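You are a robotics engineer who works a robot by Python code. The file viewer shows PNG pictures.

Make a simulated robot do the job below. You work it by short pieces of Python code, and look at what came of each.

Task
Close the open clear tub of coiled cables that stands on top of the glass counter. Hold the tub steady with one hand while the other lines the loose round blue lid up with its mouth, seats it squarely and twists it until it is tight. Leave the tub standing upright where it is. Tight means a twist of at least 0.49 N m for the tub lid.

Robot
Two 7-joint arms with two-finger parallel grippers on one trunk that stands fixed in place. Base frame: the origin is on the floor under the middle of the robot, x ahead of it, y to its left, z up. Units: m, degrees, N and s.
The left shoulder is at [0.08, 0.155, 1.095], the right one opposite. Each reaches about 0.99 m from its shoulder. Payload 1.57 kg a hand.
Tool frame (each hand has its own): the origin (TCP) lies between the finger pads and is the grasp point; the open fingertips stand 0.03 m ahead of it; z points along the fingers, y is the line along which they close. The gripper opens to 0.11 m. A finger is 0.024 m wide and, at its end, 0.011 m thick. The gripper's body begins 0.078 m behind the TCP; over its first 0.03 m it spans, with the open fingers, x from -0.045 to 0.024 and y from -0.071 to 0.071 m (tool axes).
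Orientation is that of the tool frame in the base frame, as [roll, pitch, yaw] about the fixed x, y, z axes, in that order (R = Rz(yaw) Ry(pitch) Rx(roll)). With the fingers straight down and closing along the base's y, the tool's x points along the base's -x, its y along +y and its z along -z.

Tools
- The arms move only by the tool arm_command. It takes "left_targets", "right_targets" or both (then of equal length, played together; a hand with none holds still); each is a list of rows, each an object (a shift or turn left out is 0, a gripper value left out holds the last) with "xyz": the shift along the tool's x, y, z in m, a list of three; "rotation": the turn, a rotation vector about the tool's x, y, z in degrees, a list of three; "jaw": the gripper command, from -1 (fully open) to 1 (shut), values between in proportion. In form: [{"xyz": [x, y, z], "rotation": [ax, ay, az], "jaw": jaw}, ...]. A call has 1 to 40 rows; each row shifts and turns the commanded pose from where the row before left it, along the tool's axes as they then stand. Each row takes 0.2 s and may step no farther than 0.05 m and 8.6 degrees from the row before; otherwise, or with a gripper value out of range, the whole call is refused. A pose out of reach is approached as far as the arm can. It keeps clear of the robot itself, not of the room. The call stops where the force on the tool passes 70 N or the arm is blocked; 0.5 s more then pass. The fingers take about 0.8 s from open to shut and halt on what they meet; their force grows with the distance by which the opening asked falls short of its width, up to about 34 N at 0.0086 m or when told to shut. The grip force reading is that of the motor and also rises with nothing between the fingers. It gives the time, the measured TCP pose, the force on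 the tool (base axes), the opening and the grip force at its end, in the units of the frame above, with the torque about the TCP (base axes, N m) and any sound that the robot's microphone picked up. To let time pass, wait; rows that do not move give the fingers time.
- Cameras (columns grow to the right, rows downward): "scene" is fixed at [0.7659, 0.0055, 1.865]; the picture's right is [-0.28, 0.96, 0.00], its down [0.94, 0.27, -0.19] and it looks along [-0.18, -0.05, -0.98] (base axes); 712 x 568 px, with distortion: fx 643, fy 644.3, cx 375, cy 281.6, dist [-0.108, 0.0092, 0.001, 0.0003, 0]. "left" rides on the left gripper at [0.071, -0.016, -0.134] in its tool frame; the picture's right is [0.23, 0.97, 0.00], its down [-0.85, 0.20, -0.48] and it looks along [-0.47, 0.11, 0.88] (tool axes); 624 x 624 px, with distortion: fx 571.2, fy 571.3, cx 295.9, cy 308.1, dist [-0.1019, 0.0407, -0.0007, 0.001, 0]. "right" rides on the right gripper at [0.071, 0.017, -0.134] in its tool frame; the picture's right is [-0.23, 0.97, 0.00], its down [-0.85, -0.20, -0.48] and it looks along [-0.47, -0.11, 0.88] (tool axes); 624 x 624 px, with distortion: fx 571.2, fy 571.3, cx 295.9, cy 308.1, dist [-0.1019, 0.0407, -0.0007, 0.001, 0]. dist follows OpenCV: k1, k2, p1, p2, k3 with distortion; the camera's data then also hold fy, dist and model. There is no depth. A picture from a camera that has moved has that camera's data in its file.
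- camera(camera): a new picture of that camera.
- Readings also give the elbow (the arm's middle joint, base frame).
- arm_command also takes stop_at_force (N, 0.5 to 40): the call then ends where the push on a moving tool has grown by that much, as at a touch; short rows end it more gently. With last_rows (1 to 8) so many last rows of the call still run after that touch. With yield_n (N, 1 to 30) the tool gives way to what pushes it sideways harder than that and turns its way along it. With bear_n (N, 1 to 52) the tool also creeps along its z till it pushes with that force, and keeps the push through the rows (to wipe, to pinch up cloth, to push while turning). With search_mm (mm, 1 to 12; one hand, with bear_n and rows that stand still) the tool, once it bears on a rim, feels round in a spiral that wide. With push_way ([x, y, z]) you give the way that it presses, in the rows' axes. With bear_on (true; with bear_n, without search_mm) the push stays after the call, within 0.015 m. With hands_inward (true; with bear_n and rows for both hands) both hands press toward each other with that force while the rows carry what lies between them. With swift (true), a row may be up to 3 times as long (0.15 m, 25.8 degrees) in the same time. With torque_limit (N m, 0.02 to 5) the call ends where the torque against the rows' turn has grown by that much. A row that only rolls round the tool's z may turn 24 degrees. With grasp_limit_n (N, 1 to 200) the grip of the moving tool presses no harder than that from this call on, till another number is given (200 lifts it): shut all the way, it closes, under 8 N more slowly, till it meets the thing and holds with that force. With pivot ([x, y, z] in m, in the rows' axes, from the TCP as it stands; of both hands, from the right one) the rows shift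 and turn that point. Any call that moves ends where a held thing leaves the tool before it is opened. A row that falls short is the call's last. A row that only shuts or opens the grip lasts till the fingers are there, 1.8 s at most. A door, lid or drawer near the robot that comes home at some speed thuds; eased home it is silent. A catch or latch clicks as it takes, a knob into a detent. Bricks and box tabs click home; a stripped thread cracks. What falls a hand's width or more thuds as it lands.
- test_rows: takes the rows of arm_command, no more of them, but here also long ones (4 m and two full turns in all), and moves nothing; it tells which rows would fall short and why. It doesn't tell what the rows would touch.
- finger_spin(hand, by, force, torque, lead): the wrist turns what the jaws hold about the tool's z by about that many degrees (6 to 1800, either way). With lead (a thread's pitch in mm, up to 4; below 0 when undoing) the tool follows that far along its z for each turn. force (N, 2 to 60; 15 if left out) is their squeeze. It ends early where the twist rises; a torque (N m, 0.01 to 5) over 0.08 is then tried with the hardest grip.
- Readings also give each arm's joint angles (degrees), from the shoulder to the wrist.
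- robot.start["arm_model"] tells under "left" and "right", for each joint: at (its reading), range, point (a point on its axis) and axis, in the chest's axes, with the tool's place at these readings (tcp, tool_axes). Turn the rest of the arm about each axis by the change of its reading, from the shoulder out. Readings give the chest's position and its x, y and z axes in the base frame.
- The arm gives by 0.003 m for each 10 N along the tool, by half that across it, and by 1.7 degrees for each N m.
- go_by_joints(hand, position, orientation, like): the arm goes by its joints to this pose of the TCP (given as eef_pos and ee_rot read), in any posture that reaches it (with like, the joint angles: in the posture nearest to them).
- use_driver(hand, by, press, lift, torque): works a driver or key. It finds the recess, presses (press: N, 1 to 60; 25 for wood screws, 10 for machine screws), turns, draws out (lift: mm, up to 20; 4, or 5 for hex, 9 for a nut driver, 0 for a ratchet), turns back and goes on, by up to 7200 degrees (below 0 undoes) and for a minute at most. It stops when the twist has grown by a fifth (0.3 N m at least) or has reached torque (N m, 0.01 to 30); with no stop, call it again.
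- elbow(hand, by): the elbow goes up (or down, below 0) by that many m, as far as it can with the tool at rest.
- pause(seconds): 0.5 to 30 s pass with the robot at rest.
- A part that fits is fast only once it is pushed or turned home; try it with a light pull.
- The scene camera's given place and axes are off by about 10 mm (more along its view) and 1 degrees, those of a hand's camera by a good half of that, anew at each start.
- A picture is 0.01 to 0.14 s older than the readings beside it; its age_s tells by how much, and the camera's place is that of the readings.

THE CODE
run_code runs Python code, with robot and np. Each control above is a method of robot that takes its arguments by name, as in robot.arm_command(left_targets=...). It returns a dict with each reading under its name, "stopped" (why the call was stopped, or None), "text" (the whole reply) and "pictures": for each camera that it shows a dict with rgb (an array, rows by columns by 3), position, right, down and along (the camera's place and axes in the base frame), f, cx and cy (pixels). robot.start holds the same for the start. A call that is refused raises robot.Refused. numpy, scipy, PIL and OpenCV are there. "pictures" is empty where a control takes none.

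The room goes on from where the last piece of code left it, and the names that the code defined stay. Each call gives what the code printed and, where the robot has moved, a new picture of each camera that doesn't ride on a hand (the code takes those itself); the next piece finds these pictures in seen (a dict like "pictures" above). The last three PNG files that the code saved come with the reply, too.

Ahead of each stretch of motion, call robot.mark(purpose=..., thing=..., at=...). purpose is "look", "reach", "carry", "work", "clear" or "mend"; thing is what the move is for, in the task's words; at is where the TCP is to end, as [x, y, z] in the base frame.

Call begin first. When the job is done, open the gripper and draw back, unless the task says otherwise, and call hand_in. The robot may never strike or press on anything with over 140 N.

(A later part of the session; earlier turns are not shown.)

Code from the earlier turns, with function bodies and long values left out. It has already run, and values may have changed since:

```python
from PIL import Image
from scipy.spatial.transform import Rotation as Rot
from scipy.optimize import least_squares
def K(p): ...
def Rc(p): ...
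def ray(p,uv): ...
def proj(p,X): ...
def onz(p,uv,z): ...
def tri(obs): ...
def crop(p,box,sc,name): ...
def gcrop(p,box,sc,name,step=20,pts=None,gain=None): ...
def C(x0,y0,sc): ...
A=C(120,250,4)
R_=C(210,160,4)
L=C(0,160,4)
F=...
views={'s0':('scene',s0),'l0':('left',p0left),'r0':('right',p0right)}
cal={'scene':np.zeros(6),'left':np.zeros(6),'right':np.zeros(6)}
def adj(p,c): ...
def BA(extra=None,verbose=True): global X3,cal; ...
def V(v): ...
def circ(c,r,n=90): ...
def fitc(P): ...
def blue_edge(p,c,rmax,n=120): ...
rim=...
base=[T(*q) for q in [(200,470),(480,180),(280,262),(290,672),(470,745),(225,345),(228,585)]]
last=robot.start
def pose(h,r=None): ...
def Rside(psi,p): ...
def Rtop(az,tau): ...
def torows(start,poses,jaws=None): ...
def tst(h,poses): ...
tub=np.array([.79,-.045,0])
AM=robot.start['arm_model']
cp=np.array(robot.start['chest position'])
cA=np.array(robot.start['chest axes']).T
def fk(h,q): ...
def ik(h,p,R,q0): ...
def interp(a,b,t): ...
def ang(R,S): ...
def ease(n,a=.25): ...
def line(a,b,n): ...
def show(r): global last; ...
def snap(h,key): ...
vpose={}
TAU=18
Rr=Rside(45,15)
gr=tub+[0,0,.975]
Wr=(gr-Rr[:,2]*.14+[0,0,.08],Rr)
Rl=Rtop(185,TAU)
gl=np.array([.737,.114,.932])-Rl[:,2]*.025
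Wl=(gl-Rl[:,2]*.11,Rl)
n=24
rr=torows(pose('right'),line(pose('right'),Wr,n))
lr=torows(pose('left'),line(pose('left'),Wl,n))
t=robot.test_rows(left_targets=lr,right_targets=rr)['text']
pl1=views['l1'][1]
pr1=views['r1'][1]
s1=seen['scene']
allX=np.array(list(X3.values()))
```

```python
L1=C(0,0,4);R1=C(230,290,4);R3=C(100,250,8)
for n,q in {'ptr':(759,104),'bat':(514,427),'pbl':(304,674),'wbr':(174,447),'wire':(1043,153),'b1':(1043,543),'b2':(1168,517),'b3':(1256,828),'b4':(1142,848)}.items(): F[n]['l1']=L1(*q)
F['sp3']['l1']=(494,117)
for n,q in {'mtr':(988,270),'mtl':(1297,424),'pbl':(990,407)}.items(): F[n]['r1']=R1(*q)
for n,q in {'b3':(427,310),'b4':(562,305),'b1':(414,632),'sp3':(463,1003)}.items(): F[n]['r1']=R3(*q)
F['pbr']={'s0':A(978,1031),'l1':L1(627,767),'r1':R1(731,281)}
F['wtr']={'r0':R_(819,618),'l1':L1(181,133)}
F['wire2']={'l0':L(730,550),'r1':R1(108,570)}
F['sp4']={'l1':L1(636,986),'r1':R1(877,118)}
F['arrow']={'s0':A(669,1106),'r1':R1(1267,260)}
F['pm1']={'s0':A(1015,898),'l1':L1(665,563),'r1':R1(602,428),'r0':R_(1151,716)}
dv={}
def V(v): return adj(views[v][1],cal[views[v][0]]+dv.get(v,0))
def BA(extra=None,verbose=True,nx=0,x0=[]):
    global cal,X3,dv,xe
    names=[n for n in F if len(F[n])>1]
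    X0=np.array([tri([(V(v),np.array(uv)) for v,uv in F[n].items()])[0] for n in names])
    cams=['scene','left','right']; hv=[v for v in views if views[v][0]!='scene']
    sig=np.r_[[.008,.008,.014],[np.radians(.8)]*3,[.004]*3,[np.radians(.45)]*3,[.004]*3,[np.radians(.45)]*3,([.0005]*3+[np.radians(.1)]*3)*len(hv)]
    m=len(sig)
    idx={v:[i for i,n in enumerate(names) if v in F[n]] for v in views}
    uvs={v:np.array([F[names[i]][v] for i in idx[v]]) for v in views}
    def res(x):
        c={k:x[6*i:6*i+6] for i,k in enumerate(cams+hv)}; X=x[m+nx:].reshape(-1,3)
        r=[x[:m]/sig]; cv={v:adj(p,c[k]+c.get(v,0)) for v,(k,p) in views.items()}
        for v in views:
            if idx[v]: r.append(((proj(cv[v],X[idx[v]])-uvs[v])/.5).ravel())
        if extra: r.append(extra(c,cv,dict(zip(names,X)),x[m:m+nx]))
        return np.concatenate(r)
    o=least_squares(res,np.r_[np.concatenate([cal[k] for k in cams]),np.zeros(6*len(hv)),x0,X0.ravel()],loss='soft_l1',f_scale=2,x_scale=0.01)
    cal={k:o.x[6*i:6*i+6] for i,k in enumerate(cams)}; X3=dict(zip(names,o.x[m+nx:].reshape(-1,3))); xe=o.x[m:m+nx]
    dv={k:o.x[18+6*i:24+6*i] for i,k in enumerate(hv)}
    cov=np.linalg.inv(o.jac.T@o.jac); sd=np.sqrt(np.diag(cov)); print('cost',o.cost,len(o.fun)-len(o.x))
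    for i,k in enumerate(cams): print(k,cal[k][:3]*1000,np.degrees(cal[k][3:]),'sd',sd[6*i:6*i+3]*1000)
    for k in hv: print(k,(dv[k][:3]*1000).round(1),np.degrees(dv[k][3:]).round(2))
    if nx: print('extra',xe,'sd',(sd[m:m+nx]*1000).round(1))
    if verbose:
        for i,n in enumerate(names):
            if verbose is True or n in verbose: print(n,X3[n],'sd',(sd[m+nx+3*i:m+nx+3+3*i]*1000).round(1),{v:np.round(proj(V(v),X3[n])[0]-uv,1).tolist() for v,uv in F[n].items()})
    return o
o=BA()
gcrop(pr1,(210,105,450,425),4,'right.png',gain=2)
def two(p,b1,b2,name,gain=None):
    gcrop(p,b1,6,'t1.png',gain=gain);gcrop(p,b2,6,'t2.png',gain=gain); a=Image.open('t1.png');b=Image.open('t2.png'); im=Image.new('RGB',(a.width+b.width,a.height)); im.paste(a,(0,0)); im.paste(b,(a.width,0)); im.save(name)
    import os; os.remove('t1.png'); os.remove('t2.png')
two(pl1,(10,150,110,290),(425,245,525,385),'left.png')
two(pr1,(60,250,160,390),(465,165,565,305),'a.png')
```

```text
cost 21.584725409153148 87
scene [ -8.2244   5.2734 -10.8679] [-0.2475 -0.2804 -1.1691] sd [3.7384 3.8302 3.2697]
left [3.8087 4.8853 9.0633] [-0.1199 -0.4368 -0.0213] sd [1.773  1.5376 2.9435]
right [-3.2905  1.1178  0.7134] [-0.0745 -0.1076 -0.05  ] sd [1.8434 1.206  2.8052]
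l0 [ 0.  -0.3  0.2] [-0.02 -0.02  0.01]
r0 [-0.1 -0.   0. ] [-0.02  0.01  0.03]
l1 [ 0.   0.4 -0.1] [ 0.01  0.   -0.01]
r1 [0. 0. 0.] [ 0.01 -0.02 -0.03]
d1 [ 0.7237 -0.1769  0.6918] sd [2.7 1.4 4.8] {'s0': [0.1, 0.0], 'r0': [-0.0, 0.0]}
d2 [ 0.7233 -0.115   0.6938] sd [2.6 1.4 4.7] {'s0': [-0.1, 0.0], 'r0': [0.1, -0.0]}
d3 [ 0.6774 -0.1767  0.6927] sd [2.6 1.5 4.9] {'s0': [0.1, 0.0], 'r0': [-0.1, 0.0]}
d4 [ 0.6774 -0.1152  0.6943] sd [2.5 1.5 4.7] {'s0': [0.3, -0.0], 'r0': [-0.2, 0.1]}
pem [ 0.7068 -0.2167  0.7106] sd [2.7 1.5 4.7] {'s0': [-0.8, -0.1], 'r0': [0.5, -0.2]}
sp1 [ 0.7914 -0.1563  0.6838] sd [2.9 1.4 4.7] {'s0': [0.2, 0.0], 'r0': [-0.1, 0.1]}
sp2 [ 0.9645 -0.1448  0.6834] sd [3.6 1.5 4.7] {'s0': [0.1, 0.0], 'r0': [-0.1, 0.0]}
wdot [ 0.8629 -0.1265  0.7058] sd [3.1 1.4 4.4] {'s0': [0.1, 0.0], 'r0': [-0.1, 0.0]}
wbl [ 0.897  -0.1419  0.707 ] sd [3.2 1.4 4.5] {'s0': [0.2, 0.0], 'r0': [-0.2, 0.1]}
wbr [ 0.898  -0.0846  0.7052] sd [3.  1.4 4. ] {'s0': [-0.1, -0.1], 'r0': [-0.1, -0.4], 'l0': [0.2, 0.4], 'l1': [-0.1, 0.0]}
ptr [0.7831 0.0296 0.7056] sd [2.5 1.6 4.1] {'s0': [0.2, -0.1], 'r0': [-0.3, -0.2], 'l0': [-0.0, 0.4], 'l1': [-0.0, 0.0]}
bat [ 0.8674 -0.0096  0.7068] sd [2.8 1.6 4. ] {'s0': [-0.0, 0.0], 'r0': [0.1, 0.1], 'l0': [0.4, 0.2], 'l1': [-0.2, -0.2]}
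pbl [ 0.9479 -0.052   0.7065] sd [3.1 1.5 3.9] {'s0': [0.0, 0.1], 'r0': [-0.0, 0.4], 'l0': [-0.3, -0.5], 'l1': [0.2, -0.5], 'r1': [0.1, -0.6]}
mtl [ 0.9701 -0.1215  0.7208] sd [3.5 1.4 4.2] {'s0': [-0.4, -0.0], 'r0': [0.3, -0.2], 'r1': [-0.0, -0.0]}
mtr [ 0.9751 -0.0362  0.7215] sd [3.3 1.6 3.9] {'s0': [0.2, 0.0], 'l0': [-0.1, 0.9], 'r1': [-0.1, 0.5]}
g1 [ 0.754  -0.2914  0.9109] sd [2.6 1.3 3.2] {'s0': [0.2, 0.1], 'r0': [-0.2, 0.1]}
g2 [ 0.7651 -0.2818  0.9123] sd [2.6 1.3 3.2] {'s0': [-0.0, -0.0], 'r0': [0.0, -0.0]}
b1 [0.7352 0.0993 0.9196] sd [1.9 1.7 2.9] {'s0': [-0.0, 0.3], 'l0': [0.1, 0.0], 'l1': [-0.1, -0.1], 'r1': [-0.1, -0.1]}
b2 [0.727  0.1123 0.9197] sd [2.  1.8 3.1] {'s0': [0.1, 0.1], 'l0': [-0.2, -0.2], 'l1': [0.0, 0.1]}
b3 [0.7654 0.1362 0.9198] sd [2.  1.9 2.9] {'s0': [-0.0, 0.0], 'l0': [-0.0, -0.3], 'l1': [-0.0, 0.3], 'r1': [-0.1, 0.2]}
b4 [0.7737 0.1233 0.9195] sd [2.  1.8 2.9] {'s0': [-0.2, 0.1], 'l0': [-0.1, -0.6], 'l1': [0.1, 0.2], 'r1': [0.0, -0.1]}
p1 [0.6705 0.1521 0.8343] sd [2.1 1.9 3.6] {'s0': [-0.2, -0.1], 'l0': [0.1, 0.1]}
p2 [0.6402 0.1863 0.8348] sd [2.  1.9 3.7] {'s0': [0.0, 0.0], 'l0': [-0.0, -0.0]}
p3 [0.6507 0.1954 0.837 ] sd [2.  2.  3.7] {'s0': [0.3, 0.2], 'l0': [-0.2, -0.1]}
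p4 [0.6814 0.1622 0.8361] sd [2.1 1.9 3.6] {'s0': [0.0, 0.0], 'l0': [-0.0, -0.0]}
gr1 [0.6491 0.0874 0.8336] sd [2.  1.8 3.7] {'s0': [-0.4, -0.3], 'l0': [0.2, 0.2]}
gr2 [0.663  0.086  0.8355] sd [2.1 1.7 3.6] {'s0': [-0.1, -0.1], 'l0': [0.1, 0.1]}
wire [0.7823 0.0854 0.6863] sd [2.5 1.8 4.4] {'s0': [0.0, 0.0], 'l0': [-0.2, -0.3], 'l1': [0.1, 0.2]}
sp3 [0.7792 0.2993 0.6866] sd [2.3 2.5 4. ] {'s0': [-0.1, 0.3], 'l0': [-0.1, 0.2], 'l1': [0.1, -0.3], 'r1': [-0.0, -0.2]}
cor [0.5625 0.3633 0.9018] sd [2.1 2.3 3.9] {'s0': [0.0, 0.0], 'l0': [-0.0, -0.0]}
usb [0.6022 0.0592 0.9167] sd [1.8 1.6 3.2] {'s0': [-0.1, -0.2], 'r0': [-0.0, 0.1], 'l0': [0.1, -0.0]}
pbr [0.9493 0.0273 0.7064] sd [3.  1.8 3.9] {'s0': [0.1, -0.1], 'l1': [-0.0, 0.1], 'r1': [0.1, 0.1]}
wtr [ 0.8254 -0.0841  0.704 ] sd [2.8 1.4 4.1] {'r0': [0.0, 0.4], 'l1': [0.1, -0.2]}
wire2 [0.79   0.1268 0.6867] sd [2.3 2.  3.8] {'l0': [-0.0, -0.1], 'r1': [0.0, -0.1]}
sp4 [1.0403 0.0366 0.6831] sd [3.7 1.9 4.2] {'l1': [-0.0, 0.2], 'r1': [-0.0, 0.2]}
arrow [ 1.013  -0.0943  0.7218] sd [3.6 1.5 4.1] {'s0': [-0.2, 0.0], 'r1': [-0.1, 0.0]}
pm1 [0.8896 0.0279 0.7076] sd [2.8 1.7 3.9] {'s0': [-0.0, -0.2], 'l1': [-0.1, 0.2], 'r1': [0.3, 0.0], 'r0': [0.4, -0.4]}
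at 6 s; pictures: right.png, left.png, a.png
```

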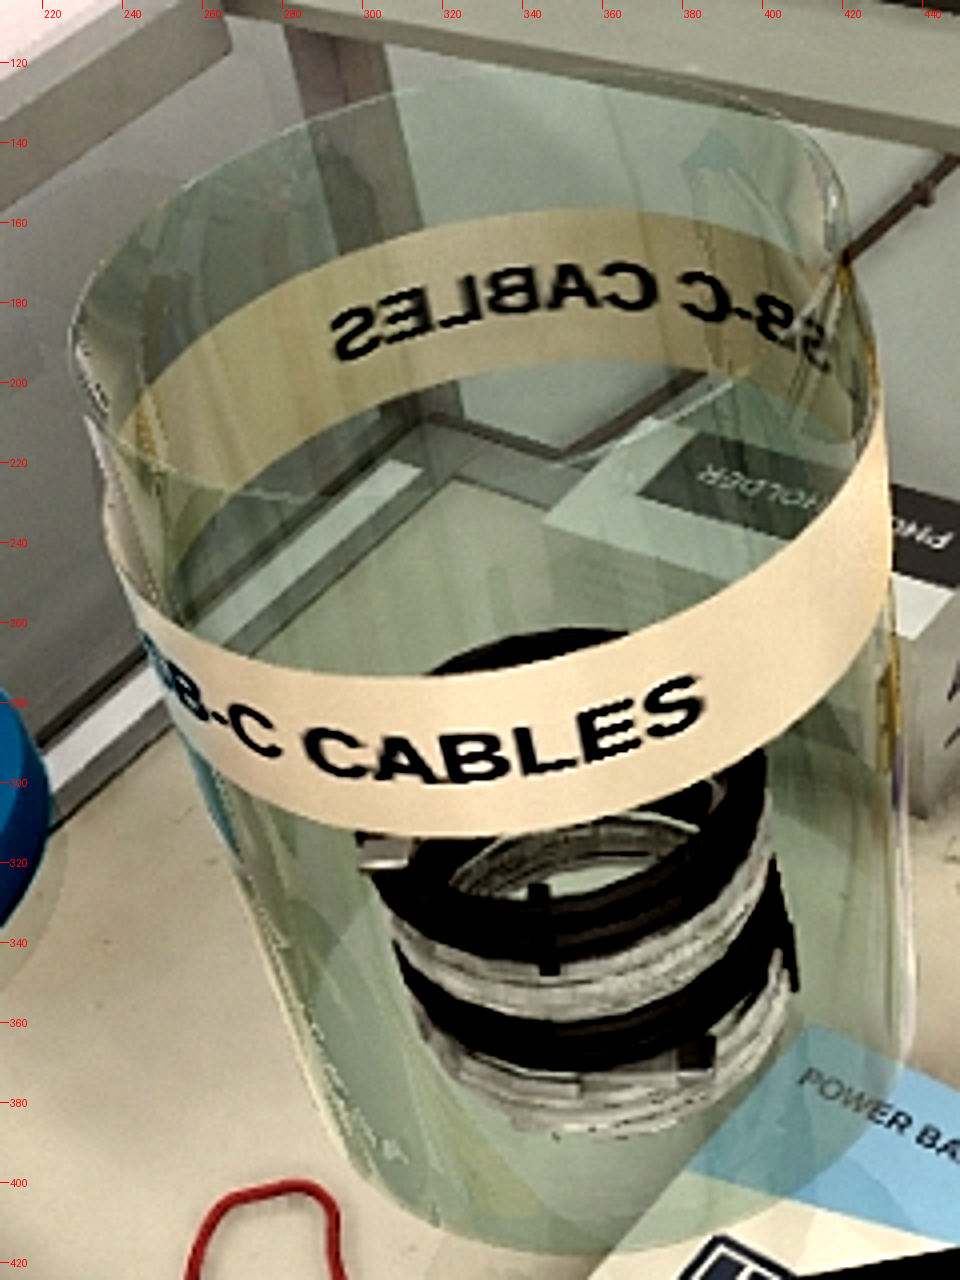

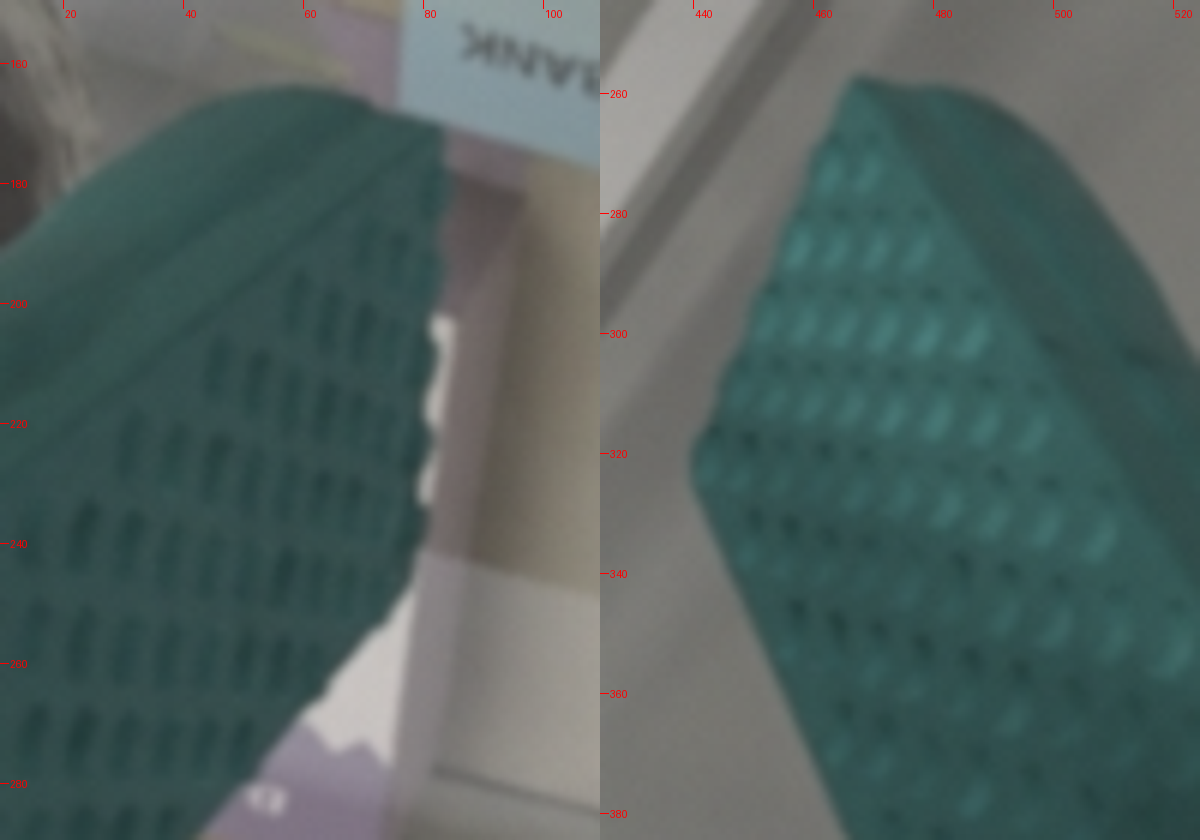

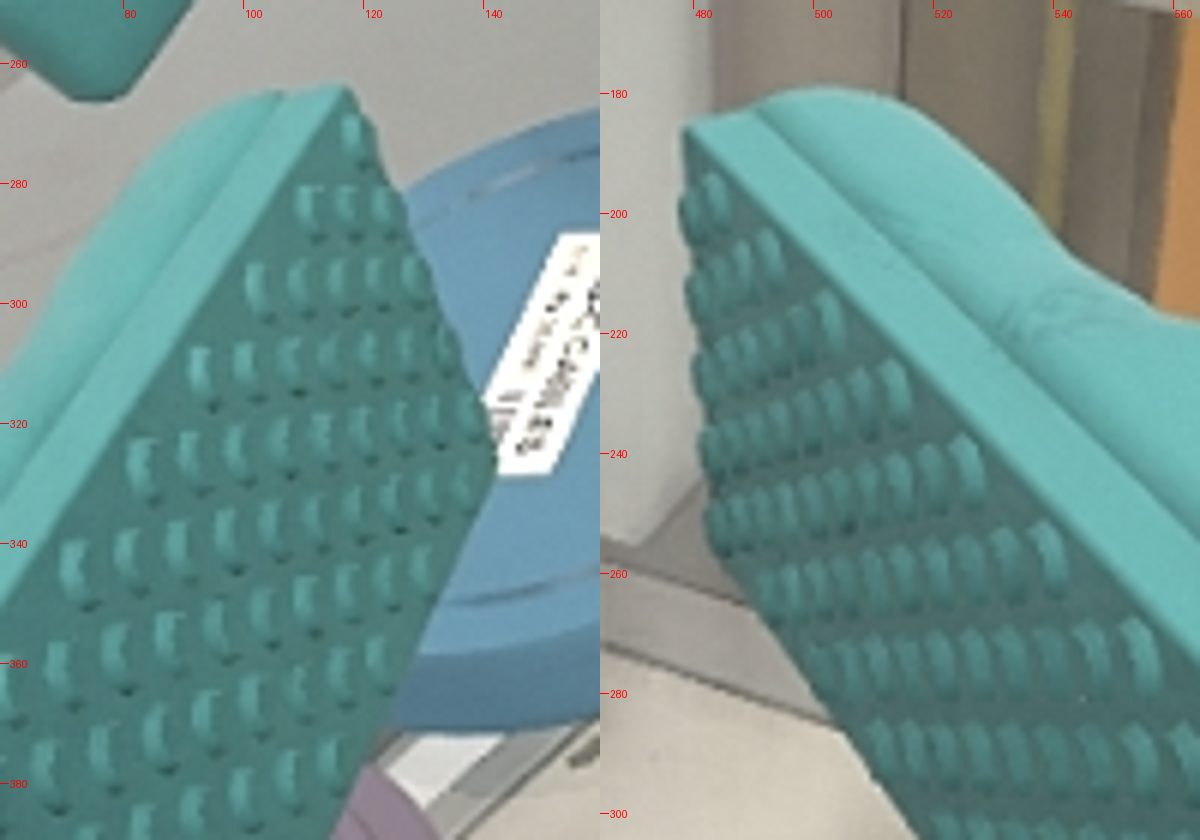

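```python
tipuv={'l1':np.array([(83.3,170.3),(79.5,244.5),(467,256.8),(439.7,324.2)]),'r1':np.array([(117.2,263.8),(142.2,329.5),(478.7,185.7),(484.2,257.8)])}
sg=np.array([(1,-1,1),(-1,-1,1),(1,1,1),(-1,1,1)])
G=C(210,105,4)
labtop=[G(*q) for q in [(570,208),(680,217),(450,222),(330,262),(220,325),(150,385),(780,250),(250,659),(370,677),(500,671),(620,644),(720,600),(800,540),(860,462),(180,628)]]
labbot=[G(*q) for q in [(600,361),(480,375),(360,414),(260,467),(720,372),(470,836),(360,828),(270,799),(580,824),(700,785),(800,725),(860,655)]]
rimr=[G(*q) for q in [(68,350),(100,262),(190,183),(300,125),(400,91),(730,92),(800,128),(845,200),(150,463),(270,495)]]
baser=[G(*q) for q in [(440,1230),(520,1251),(610,1255),(700,1240),(800,1195),(870,1125),(370,1180)]]
lidtop_r=[R3(*q) for q in [(230,240),(400,165),(620,127),(800,162),(890,240),(922,370),(880,525),(760,660),(600,770),(420,848),(270,872)]]
lidbot_r=[R3(*q) for q in [(978,470),(940,610),(830,745),(680,862),(500,945),(300,980)]]
lidtop_l=[L1(*q) for q in [(738,620),(775,770),(880,905),(1020,983),(1170,1006),(1300,989),(1130,280),(980,303),(860,372),(1290,302)]]+[(394.5,178),(383,206)]
lidbot_l=[L1(*q) for q in [(1150,220),(1300,246),(1000,247),(880,313)]]
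lidtop_l=lidtop_l[:-2]
e1=blue_edge(pl1,(290,153),125); e1=e1[(e1[:,1]>185)&(e1[:,0]>330)][::2]; lidtop_l+= [tuple(q) for q in e1]
def cres(p,uv,cx,cy,z,r,s):
    P=onz(p,uv,z); d=P[:,:2]-[cx,cy]; n=np.linalg.norm(d,axis=1)
    return (n-r)/s
def tipres(cv,x):
    r=[(x[:3]-[.012,.0555,.03])/[.001,.0005,.0007]]
    for v in tipuv:
        p,R=vpose[v]; r.append(((proj(cv[v],p+(sg*x[:3])@R.T)-tipuv[v])/1.).ravel())
    return r
def ex(c,cv,X,x):
    r=tipres(cv,x)
    tx,ty,z0,rb,zl0,zl1,rl,zr,rr_,lx,ly,lz,lr_=x[3:]
    r+=[cres(cv['r1'],labtop,tx,ty,zl1,rl,.0005),cres(cv['r1'],labbot,tx,ty,zl0,rl,.0005),cres(cv['r1'],rimr,tx,ty,zr,rr_,.0008),cres(cv['r1'],baser,tx,ty,z0,rb,.001),
        cres(cv['s0'],rim,tx,ty,zl1,rl,.001),cres(cv['s0'],base,tx,ty,z0,rb,.0015),
        cres(cv['r1'],lidtop_r,lx,ly,lz,lr_,.0006),cres(cv['r1'],lidbot_r,lx,ly,z0,lr_,.0006),cres(cv['l1'],lidtop_l,lx,ly,lz,lr_,.0004),cres(cv['l1'],lidbot_l,lx,ly,z0,lr_,.0004)]
    return np.concatenate(r)
o=BA(ex,['b1','b2','b3','b4','cor'],16,[.012,.0555,.03,.803,-.046,.904,.05,1.,1.025,.052,1.045,.05,.75,.118,.919,.052])
print(dict(zip('tx,ty,z0,rb,zl0,zl1,rl,zr,rr,lx,ly,lz,lr'.split(','),xe[3:].round(4))))
cv={v:V(v) for v in views}; print(ex(None,cv,None,xe).round(1))
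tx,ty,z0,rb,zl0,zl1,rl,zr,rr_,lx,ly,lz,lr_=xe[3:]
M=np.r_[circ((tx,ty,z0),rb),circ((tx,ty,zl0),rl),circ((tx,ty,zl1),rl),circ((tx,ty,zr),rr_),circ((lx,ly,lz),lr_),circ((lx,ly,z0),lr_)]
gcrop(pr1,(210,105,450,425),4,'right.png',pts=proj(V('r1'),M),gain=1.3)
gcrop(pl1,(160,30,420,270),4,'left.png',pts=proj(V('l1'),M))
p,R=vpose['r1'];p2,R2_=vpose['l1']
gcrop(s1,(190,220,560,470),3,'a.png',pts=proj(V('s0'),np.r_[M[::3],p+(sg*xe[:3])@R.T,p2+(sg*xe[:3])@R2_.T]))
```

```text
cost 54.42100750161201 191
scene [-2.7722  9.862  -9.7634] [-0.2639  0.0326 -0.9768] sd [2.0722 2.8658 2.1759]
left [ 5.351   4.2113 13.5188] [-0.0975 -0.4367  0.2519] sd [0.7107 0.6597 1.2845]
right [-0.9234  1.4379  4.4695] [-0.0071 -0.048   0.181 ] sd [0.6142 0.6563 1.3572]
l0 [ 0.1 -0.2  0.2] [-0.01  0.01  0.01]
r0 [-0.1  0.   0. ] [0.02 0.02 0.04]
l1 [-0.   0.3 -0.1] [ 0.   -0.03  0.  ]
r1 [ 0.1 -0.   0. ] [-0.02 -0.02 -0.03]
extra [ 0.0116  0.0556  0.0302  0.8076 -0.0439  0.8993  0.0513  0.9936  1.0205
  0.0526  1.0449  0.0498  0.7529  0.1194  0.9141  0.0521] sd [0.2 0.4 0.5 0.7 0.6 0.7 0.5 0.8 0.7 0.2 0.8 0.4 0.6 0.4 0.7 0.2]
b1 [0.7382 0.1011 0.9148] sd [0.7 0.4 0.8] {'s0': [-0.2, 0.2], 'l0': [0.1, 0.0], 'l1': [-0.0, -0.2], 'r1': [-0.0, -0.2]}
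b2 [0.7299 0.1141 0.9149] sd [0.9 0.4 1.4] {'s0': [-0.0, 0.0], 'l0': [-0.1, -0.2], 'l1': [0.0, 0.1]}
b3 [0.7684 0.1383 0.9149] sd [0.7 0.5 0.9] {'s0': [-0.1, -0.0], 'l0': [0.1, -0.3], 'l1': [-0.0, 0.2], 'r1': [-0.0, 0.1]}
b4 [0.7768 0.1254 0.9147] sd [0.7 0.5 0.8] {'s0': [-0.3, 0.0], 'l0': [-0.0, -0.6], 'l1': [0.1, 0.1], 'r1': [0.0, -0.3]}
cor [0.5641 0.3651 0.8959] sd [1.1 1.1 2.4] {'s0': [0.1, 0.0], 'l0': [-0.0, -0.0]}
{'tx': np.float64(0.8076), 'ty': np.float64(-0.0439), 'z0': np.float64(0.8993), 'rb': np.float64(0.0513), 'zl0': np.float64(0.9936), 'zl1': np.float64(1.0205), 'rl': np.float64(0.0526), 'zr': np.float64(1.0449), 'rr': np.float64(0.0498), 'lx': np.float64(0.7529), 'ly': np.float64(0.1194), 'lz': np.float64(0.9141), 'lr': np.float64(0.0521)}
[-0.4  0.3  0.2  0.8 -0.4 -1.   2.4  0.1 -0.2  0.  -0.7 -0.4  1.   0.5
 -1.7 -0.2  0.3  0.4  0.1  0.7 -0.7  1.6  0.4 -0.3  1.2 -1.6 -0.1 -0.6
  0.2  1.4  1.6  0.4 -0.7  0.  -0.7 -1.1 -0.7  2.4  0.7 -0.9 -1.  -1.1
  0.   0.7  1.2 -0.1  0.4  0.9 -0.1 -0.3  0.1 -0.4 -0.1 -0.2  0.1 -0.3
 -0.1 -0.7 -0.9 -0.6 -0.2 -0.7 -0.3 -0.6 -0.1 -0.5 -0.4  0.1 -0.2 -0.6
 -0.7 -0.3 -0.3  1.   0.3  1.1  0.8  0.4  1.   0.8  0.9 -0.  -0.5 -0.4
 -0.6 -0.5  1.7  0.6 -0.3  0.2 -0.7  1.1  1.4 -0.3 -0.4 -0.2  0.1 -0.3
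 -1.2  0.3  1.  -0.4 -0.8 -1.3 -0.1 -0.3 -0.5  0.6  0.4  0.1 -0.4 -0.
 -0.2 -0.1  0.1  0.   0.6  0.5  0.2  0.8]
at 6 s; pictures: right.png, left.png, a.png
```

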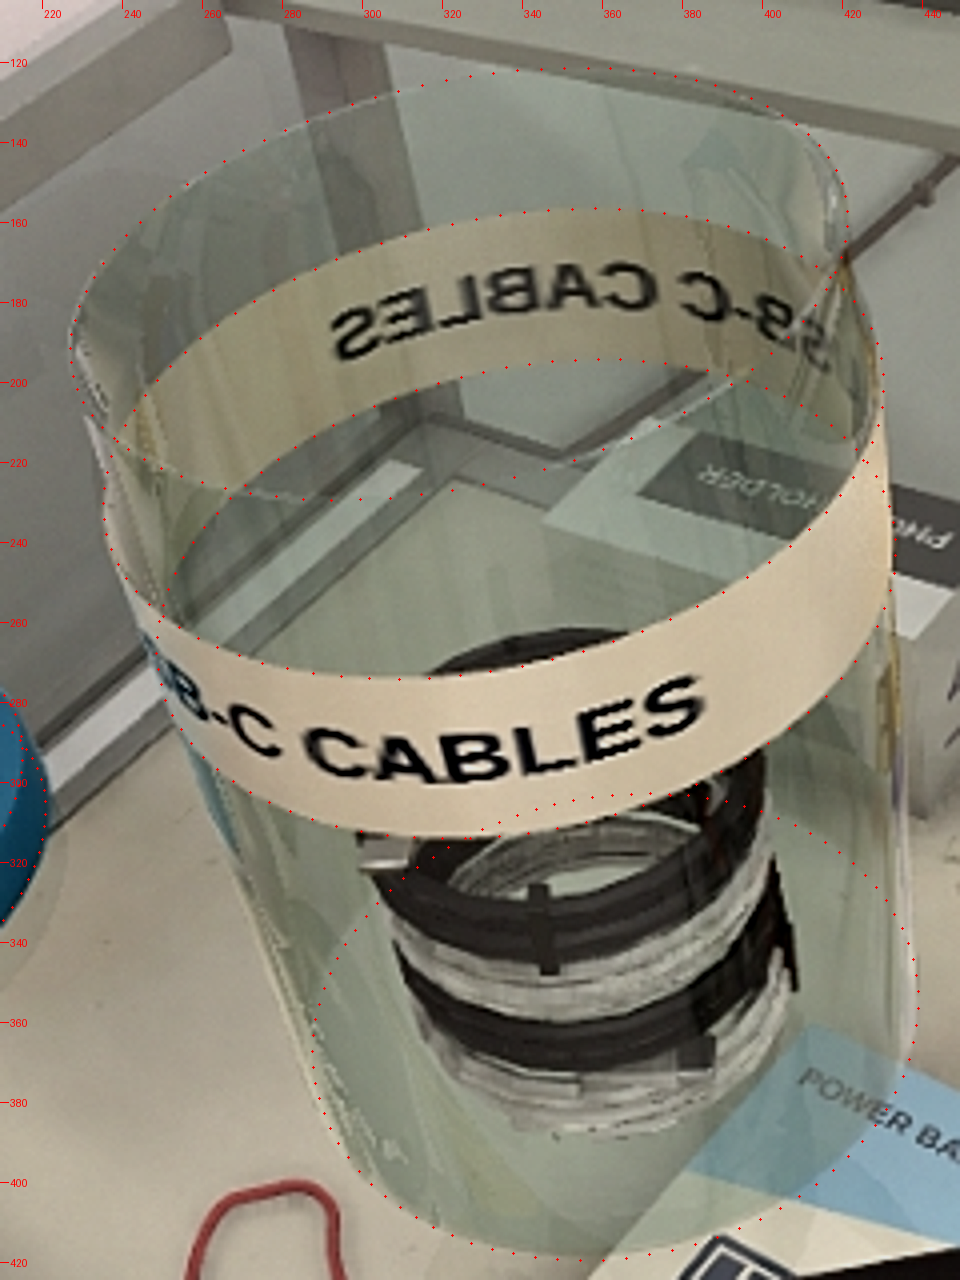

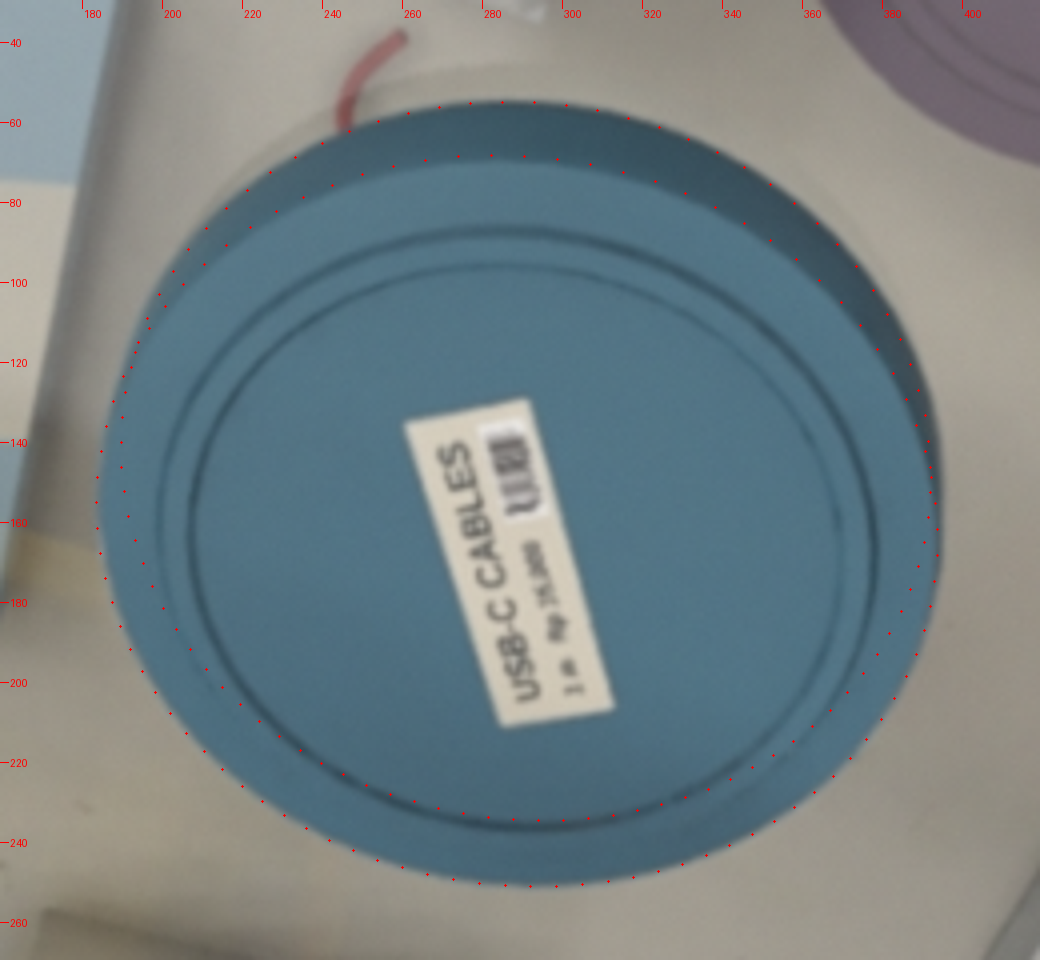

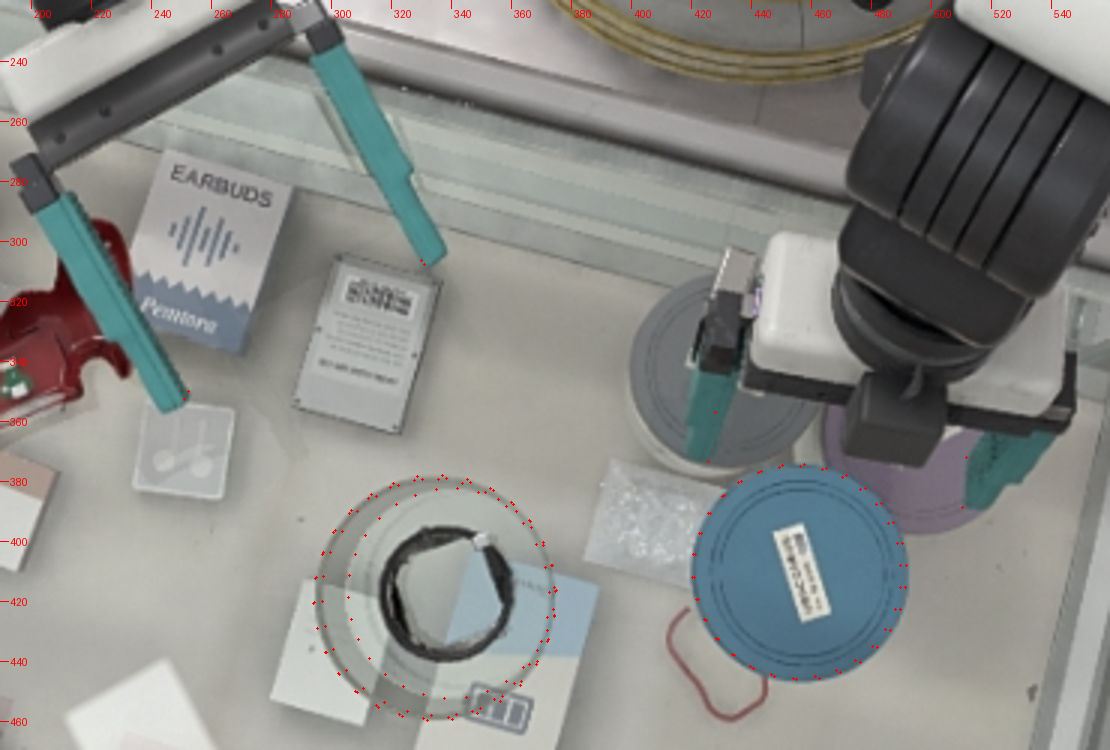

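```python
def intool(p,ps):
    q=dict(p); t,R=ps; q['position']=R.T@(p['position']-t)
    for k in ['right','down','along']: q[k]=R.T@p[k]
    return q
S=V('s0'); st=robot.start
for a,b,c in [((471,370),(648,172),(241,80)),((499,375),(688,178),(277,84))]:
    print(tri([(intool(S,vpose['l1']),np.array(a)),(intool(S,pose('left',st)),np.array(b)),(intool(S,pose('right',st)),np.array(c))]))
print('shell tip',tri([(S,np.array(A(452,385))),(V('r0'),np.array(R_(378,897)))]))
print('shell',onz(S,[A(400,172),A(458,230),A(452,385)],.925))
tub=np.array([tx,ty,0])
for tau in [18,21]:
    q=np.array(last['left_joint angles']); print('tau',tau); ps=[]
    for az in [190,210,220,230,210,180,160,140,120,110,100]:
        R=Rtop(az,tau); ps.append((tub+[0,0,1.05]-R[:,2]*.025,R)); q,e=ik('left',*ps[-1],q); print(az,q.round(0),round(e,1))
    print(tst('left',ps))
    R=Rtop(220,tau); print(tst('left',[(tub+[0,0,1.075]-R[:,2]*.025,R)]))
```

```text
(array([-0.0466, -0.0159, -0.0841]), [array([-1.552 ,  2.2442]), array([0.8894, 0.2194]), array([ 1.1721, -2.8778])])
(array([-0.0454,  0.0176, -0.0881]), [array([1.0118, 0.3426]), array([-1.4858,  1.3641]), array([-0.0286, -1.9509])])
shell tip (array([ 0.7494, -0.2251,  0.9252]), [array([-0.5044, -0.0795]), array([ 0.6786, -0.3047])])
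shell [[ 0.678  -0.2675  0.925 ]
 [ 0.6933 -0.2395  0.925 ]
 [ 0.7493 -0.2244  0.925 ]]
tau 18
190 [-21.  55.  -1.  46. -18.  68.  34.] 0.0
210 [-24.  60.  -6.  35. -17.  77.  53.] 0.0
220 [-24.  67.  -8.  22. -17.  86.  61.] 0.0
230 [-24.  72.  -9.  12. -17.  93.  69.] 7.3
210 [-24.  60.  -5.  35. -19.  77.  53.] 0.0
180 [-18.  53.   4.  48. -19.  66.  25.] 0.0
160 [-13.  52.  11.  50. -19.  64.   3.] 0.0
140 [ -8.  54.  18.  46. -17.  68. -19.] 0.0
120 [ -6.  60.  23.  35. -17.  77. -42.] 0.0
110 [ -8.  65.  25.  23. -17.  85. -53.] 0.0
100 [ -9.  70.  26.  12. -17.  93. -65.] 6.9
left hand would fall short: row 4, 11 (row 4: the arm is stretched; short by 0.002 m and 4.0 degrees; no clear posture reaches the last pose from here; it does with the tool turned by [3.0, -14.0, 5.0] degrees about the base axes)
every row is in reach
tau 21
190 [-22.  52.  -2.  52. -19.  62.  36.] 0.0
210 [-26.  58.  -8.  41. -19.  72.  55.] 0.0
220 [-26.  63. -10.  31. -18.  80.  63.] 0.0
230 [-25.  72. -11.  12. -18.  92.  70.] 3.3
210 [-25.  58.  -6.  41. -20.  72.  56.] 0.0
180 [-18.  50.   4.  55. -21.  60.  27.] 0.0
160 [-12.  49.  12.  56. -20.  58.   4.] 0.0
140 [ -6.  52.  20.  52. -18.  62. -19.] 0.0
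120 [ -3.  57.  26.  41. -17.  72. -41.] 0.0
110 [ -4.  62.  28.  32. -17.  79. -53.] 0.0
100 [ -8.  71.  29.  12. -17.  92. -66.] 2.7
every row is in reach
every row is in reach
at 6 s; pictures: scene
```

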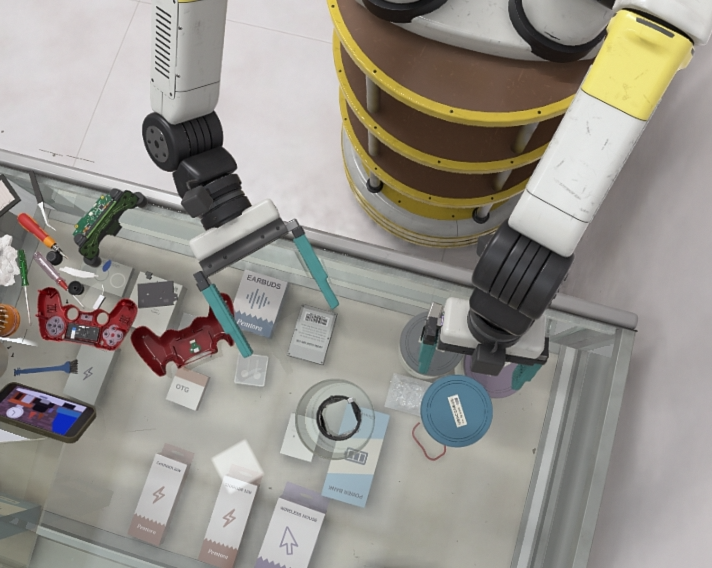

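```python
TAU=20; Z=np.array([0,0,1.])
Rl=Rtop(188,TAU); gl=np.array([.7531,.1196,.9045])-Rl@[.003,0,.03]
Rr=Rside(45,15); gr=tub+[0,0,.963]-Rr[:,2]*.006
def bez(a,m,b,n):
    return [((1-t)**2*a[0]+2*t*(1-t)*m+t*t*b[0],interp(a,b,t)[1]) for t in ease(n)]
n=10
Pr=(gr-Rr[:,2]*.055,Rr); Pl=(gl+Z*.022,Rl)
rr=torows(pose('right'),bez(pose('right'),gr-Rr[:,2]*.125,Pr,n)); lr=torows(pose('left'),bez(pose('left'),gl+Z*.07,Pl,n))
robot.mark(purpose='reach',thing='clear tub (right hand) and blue lid (left hand)',at=gr.tolist())
show(robot.arm_command(left_targets=lr,right_targets=rr))
def err(h,ps):
    p,R=pose(h); print(h,'err base mm',((p-ps[0])*1000).round(1),'tool',(ps[1].T@(p-ps[0])*1000).round(1),'rot base',np.degrees(Rot.from_matrix(R@ps[1].T).as_rotvec()).round(2))
err('left',Pl);err('right',Pr)
pl2=snap('left','l2');pr2=snap('right','r2')
def vis(p,X):
    c=(X-p['position'])@Rc(p).T; k=(c[:,2]>.02)&(np.hypot(c[:,0],c[:,1])<c[:,2]*.9); return proj(p,X[k])
gcrop(pl2,(0,0,624,520),2,'left.png',pts=vis(V('l2'),M))
gcrop(pr2,(0,0,624,520),2,'right.png',pts=vis(V('r2'),M))
```

```text
t 8.4 stopped None
left [0.7436, 0.1184, 0.9559] [179.7, 19.5, -172.1] F [0.3, -0.2, -0.5] T [0.03, -0.02, 0.0] w 0.1101 g 0.1 q [-8.7, 41.0, -3.9, 87.7, -19.8, 34.3, 27.2]
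right [0.7653, -0.0843, 0.978] [-179.1, -74.8, 44.2] F [-0.3, -0.1, 0.3] T [-0.02, 0.01, 0.03] w 0.11 g 0.0 q [11.8, 46.6, 0.9, 101.9, 109.9, 52.8, 24.7]
left err base mm [-2.1 -0.2  0.2] tool [ 1.9  0.1 -0.9] rot base [0.21 0.53 0.  ]
right err base mm [-0.7  1.2 -0.8] tool [-0.7 -1.3  0.6] rot base [0.03 0.31 0.07]
at 8 s; pictures: scene, left.png, right.png
```

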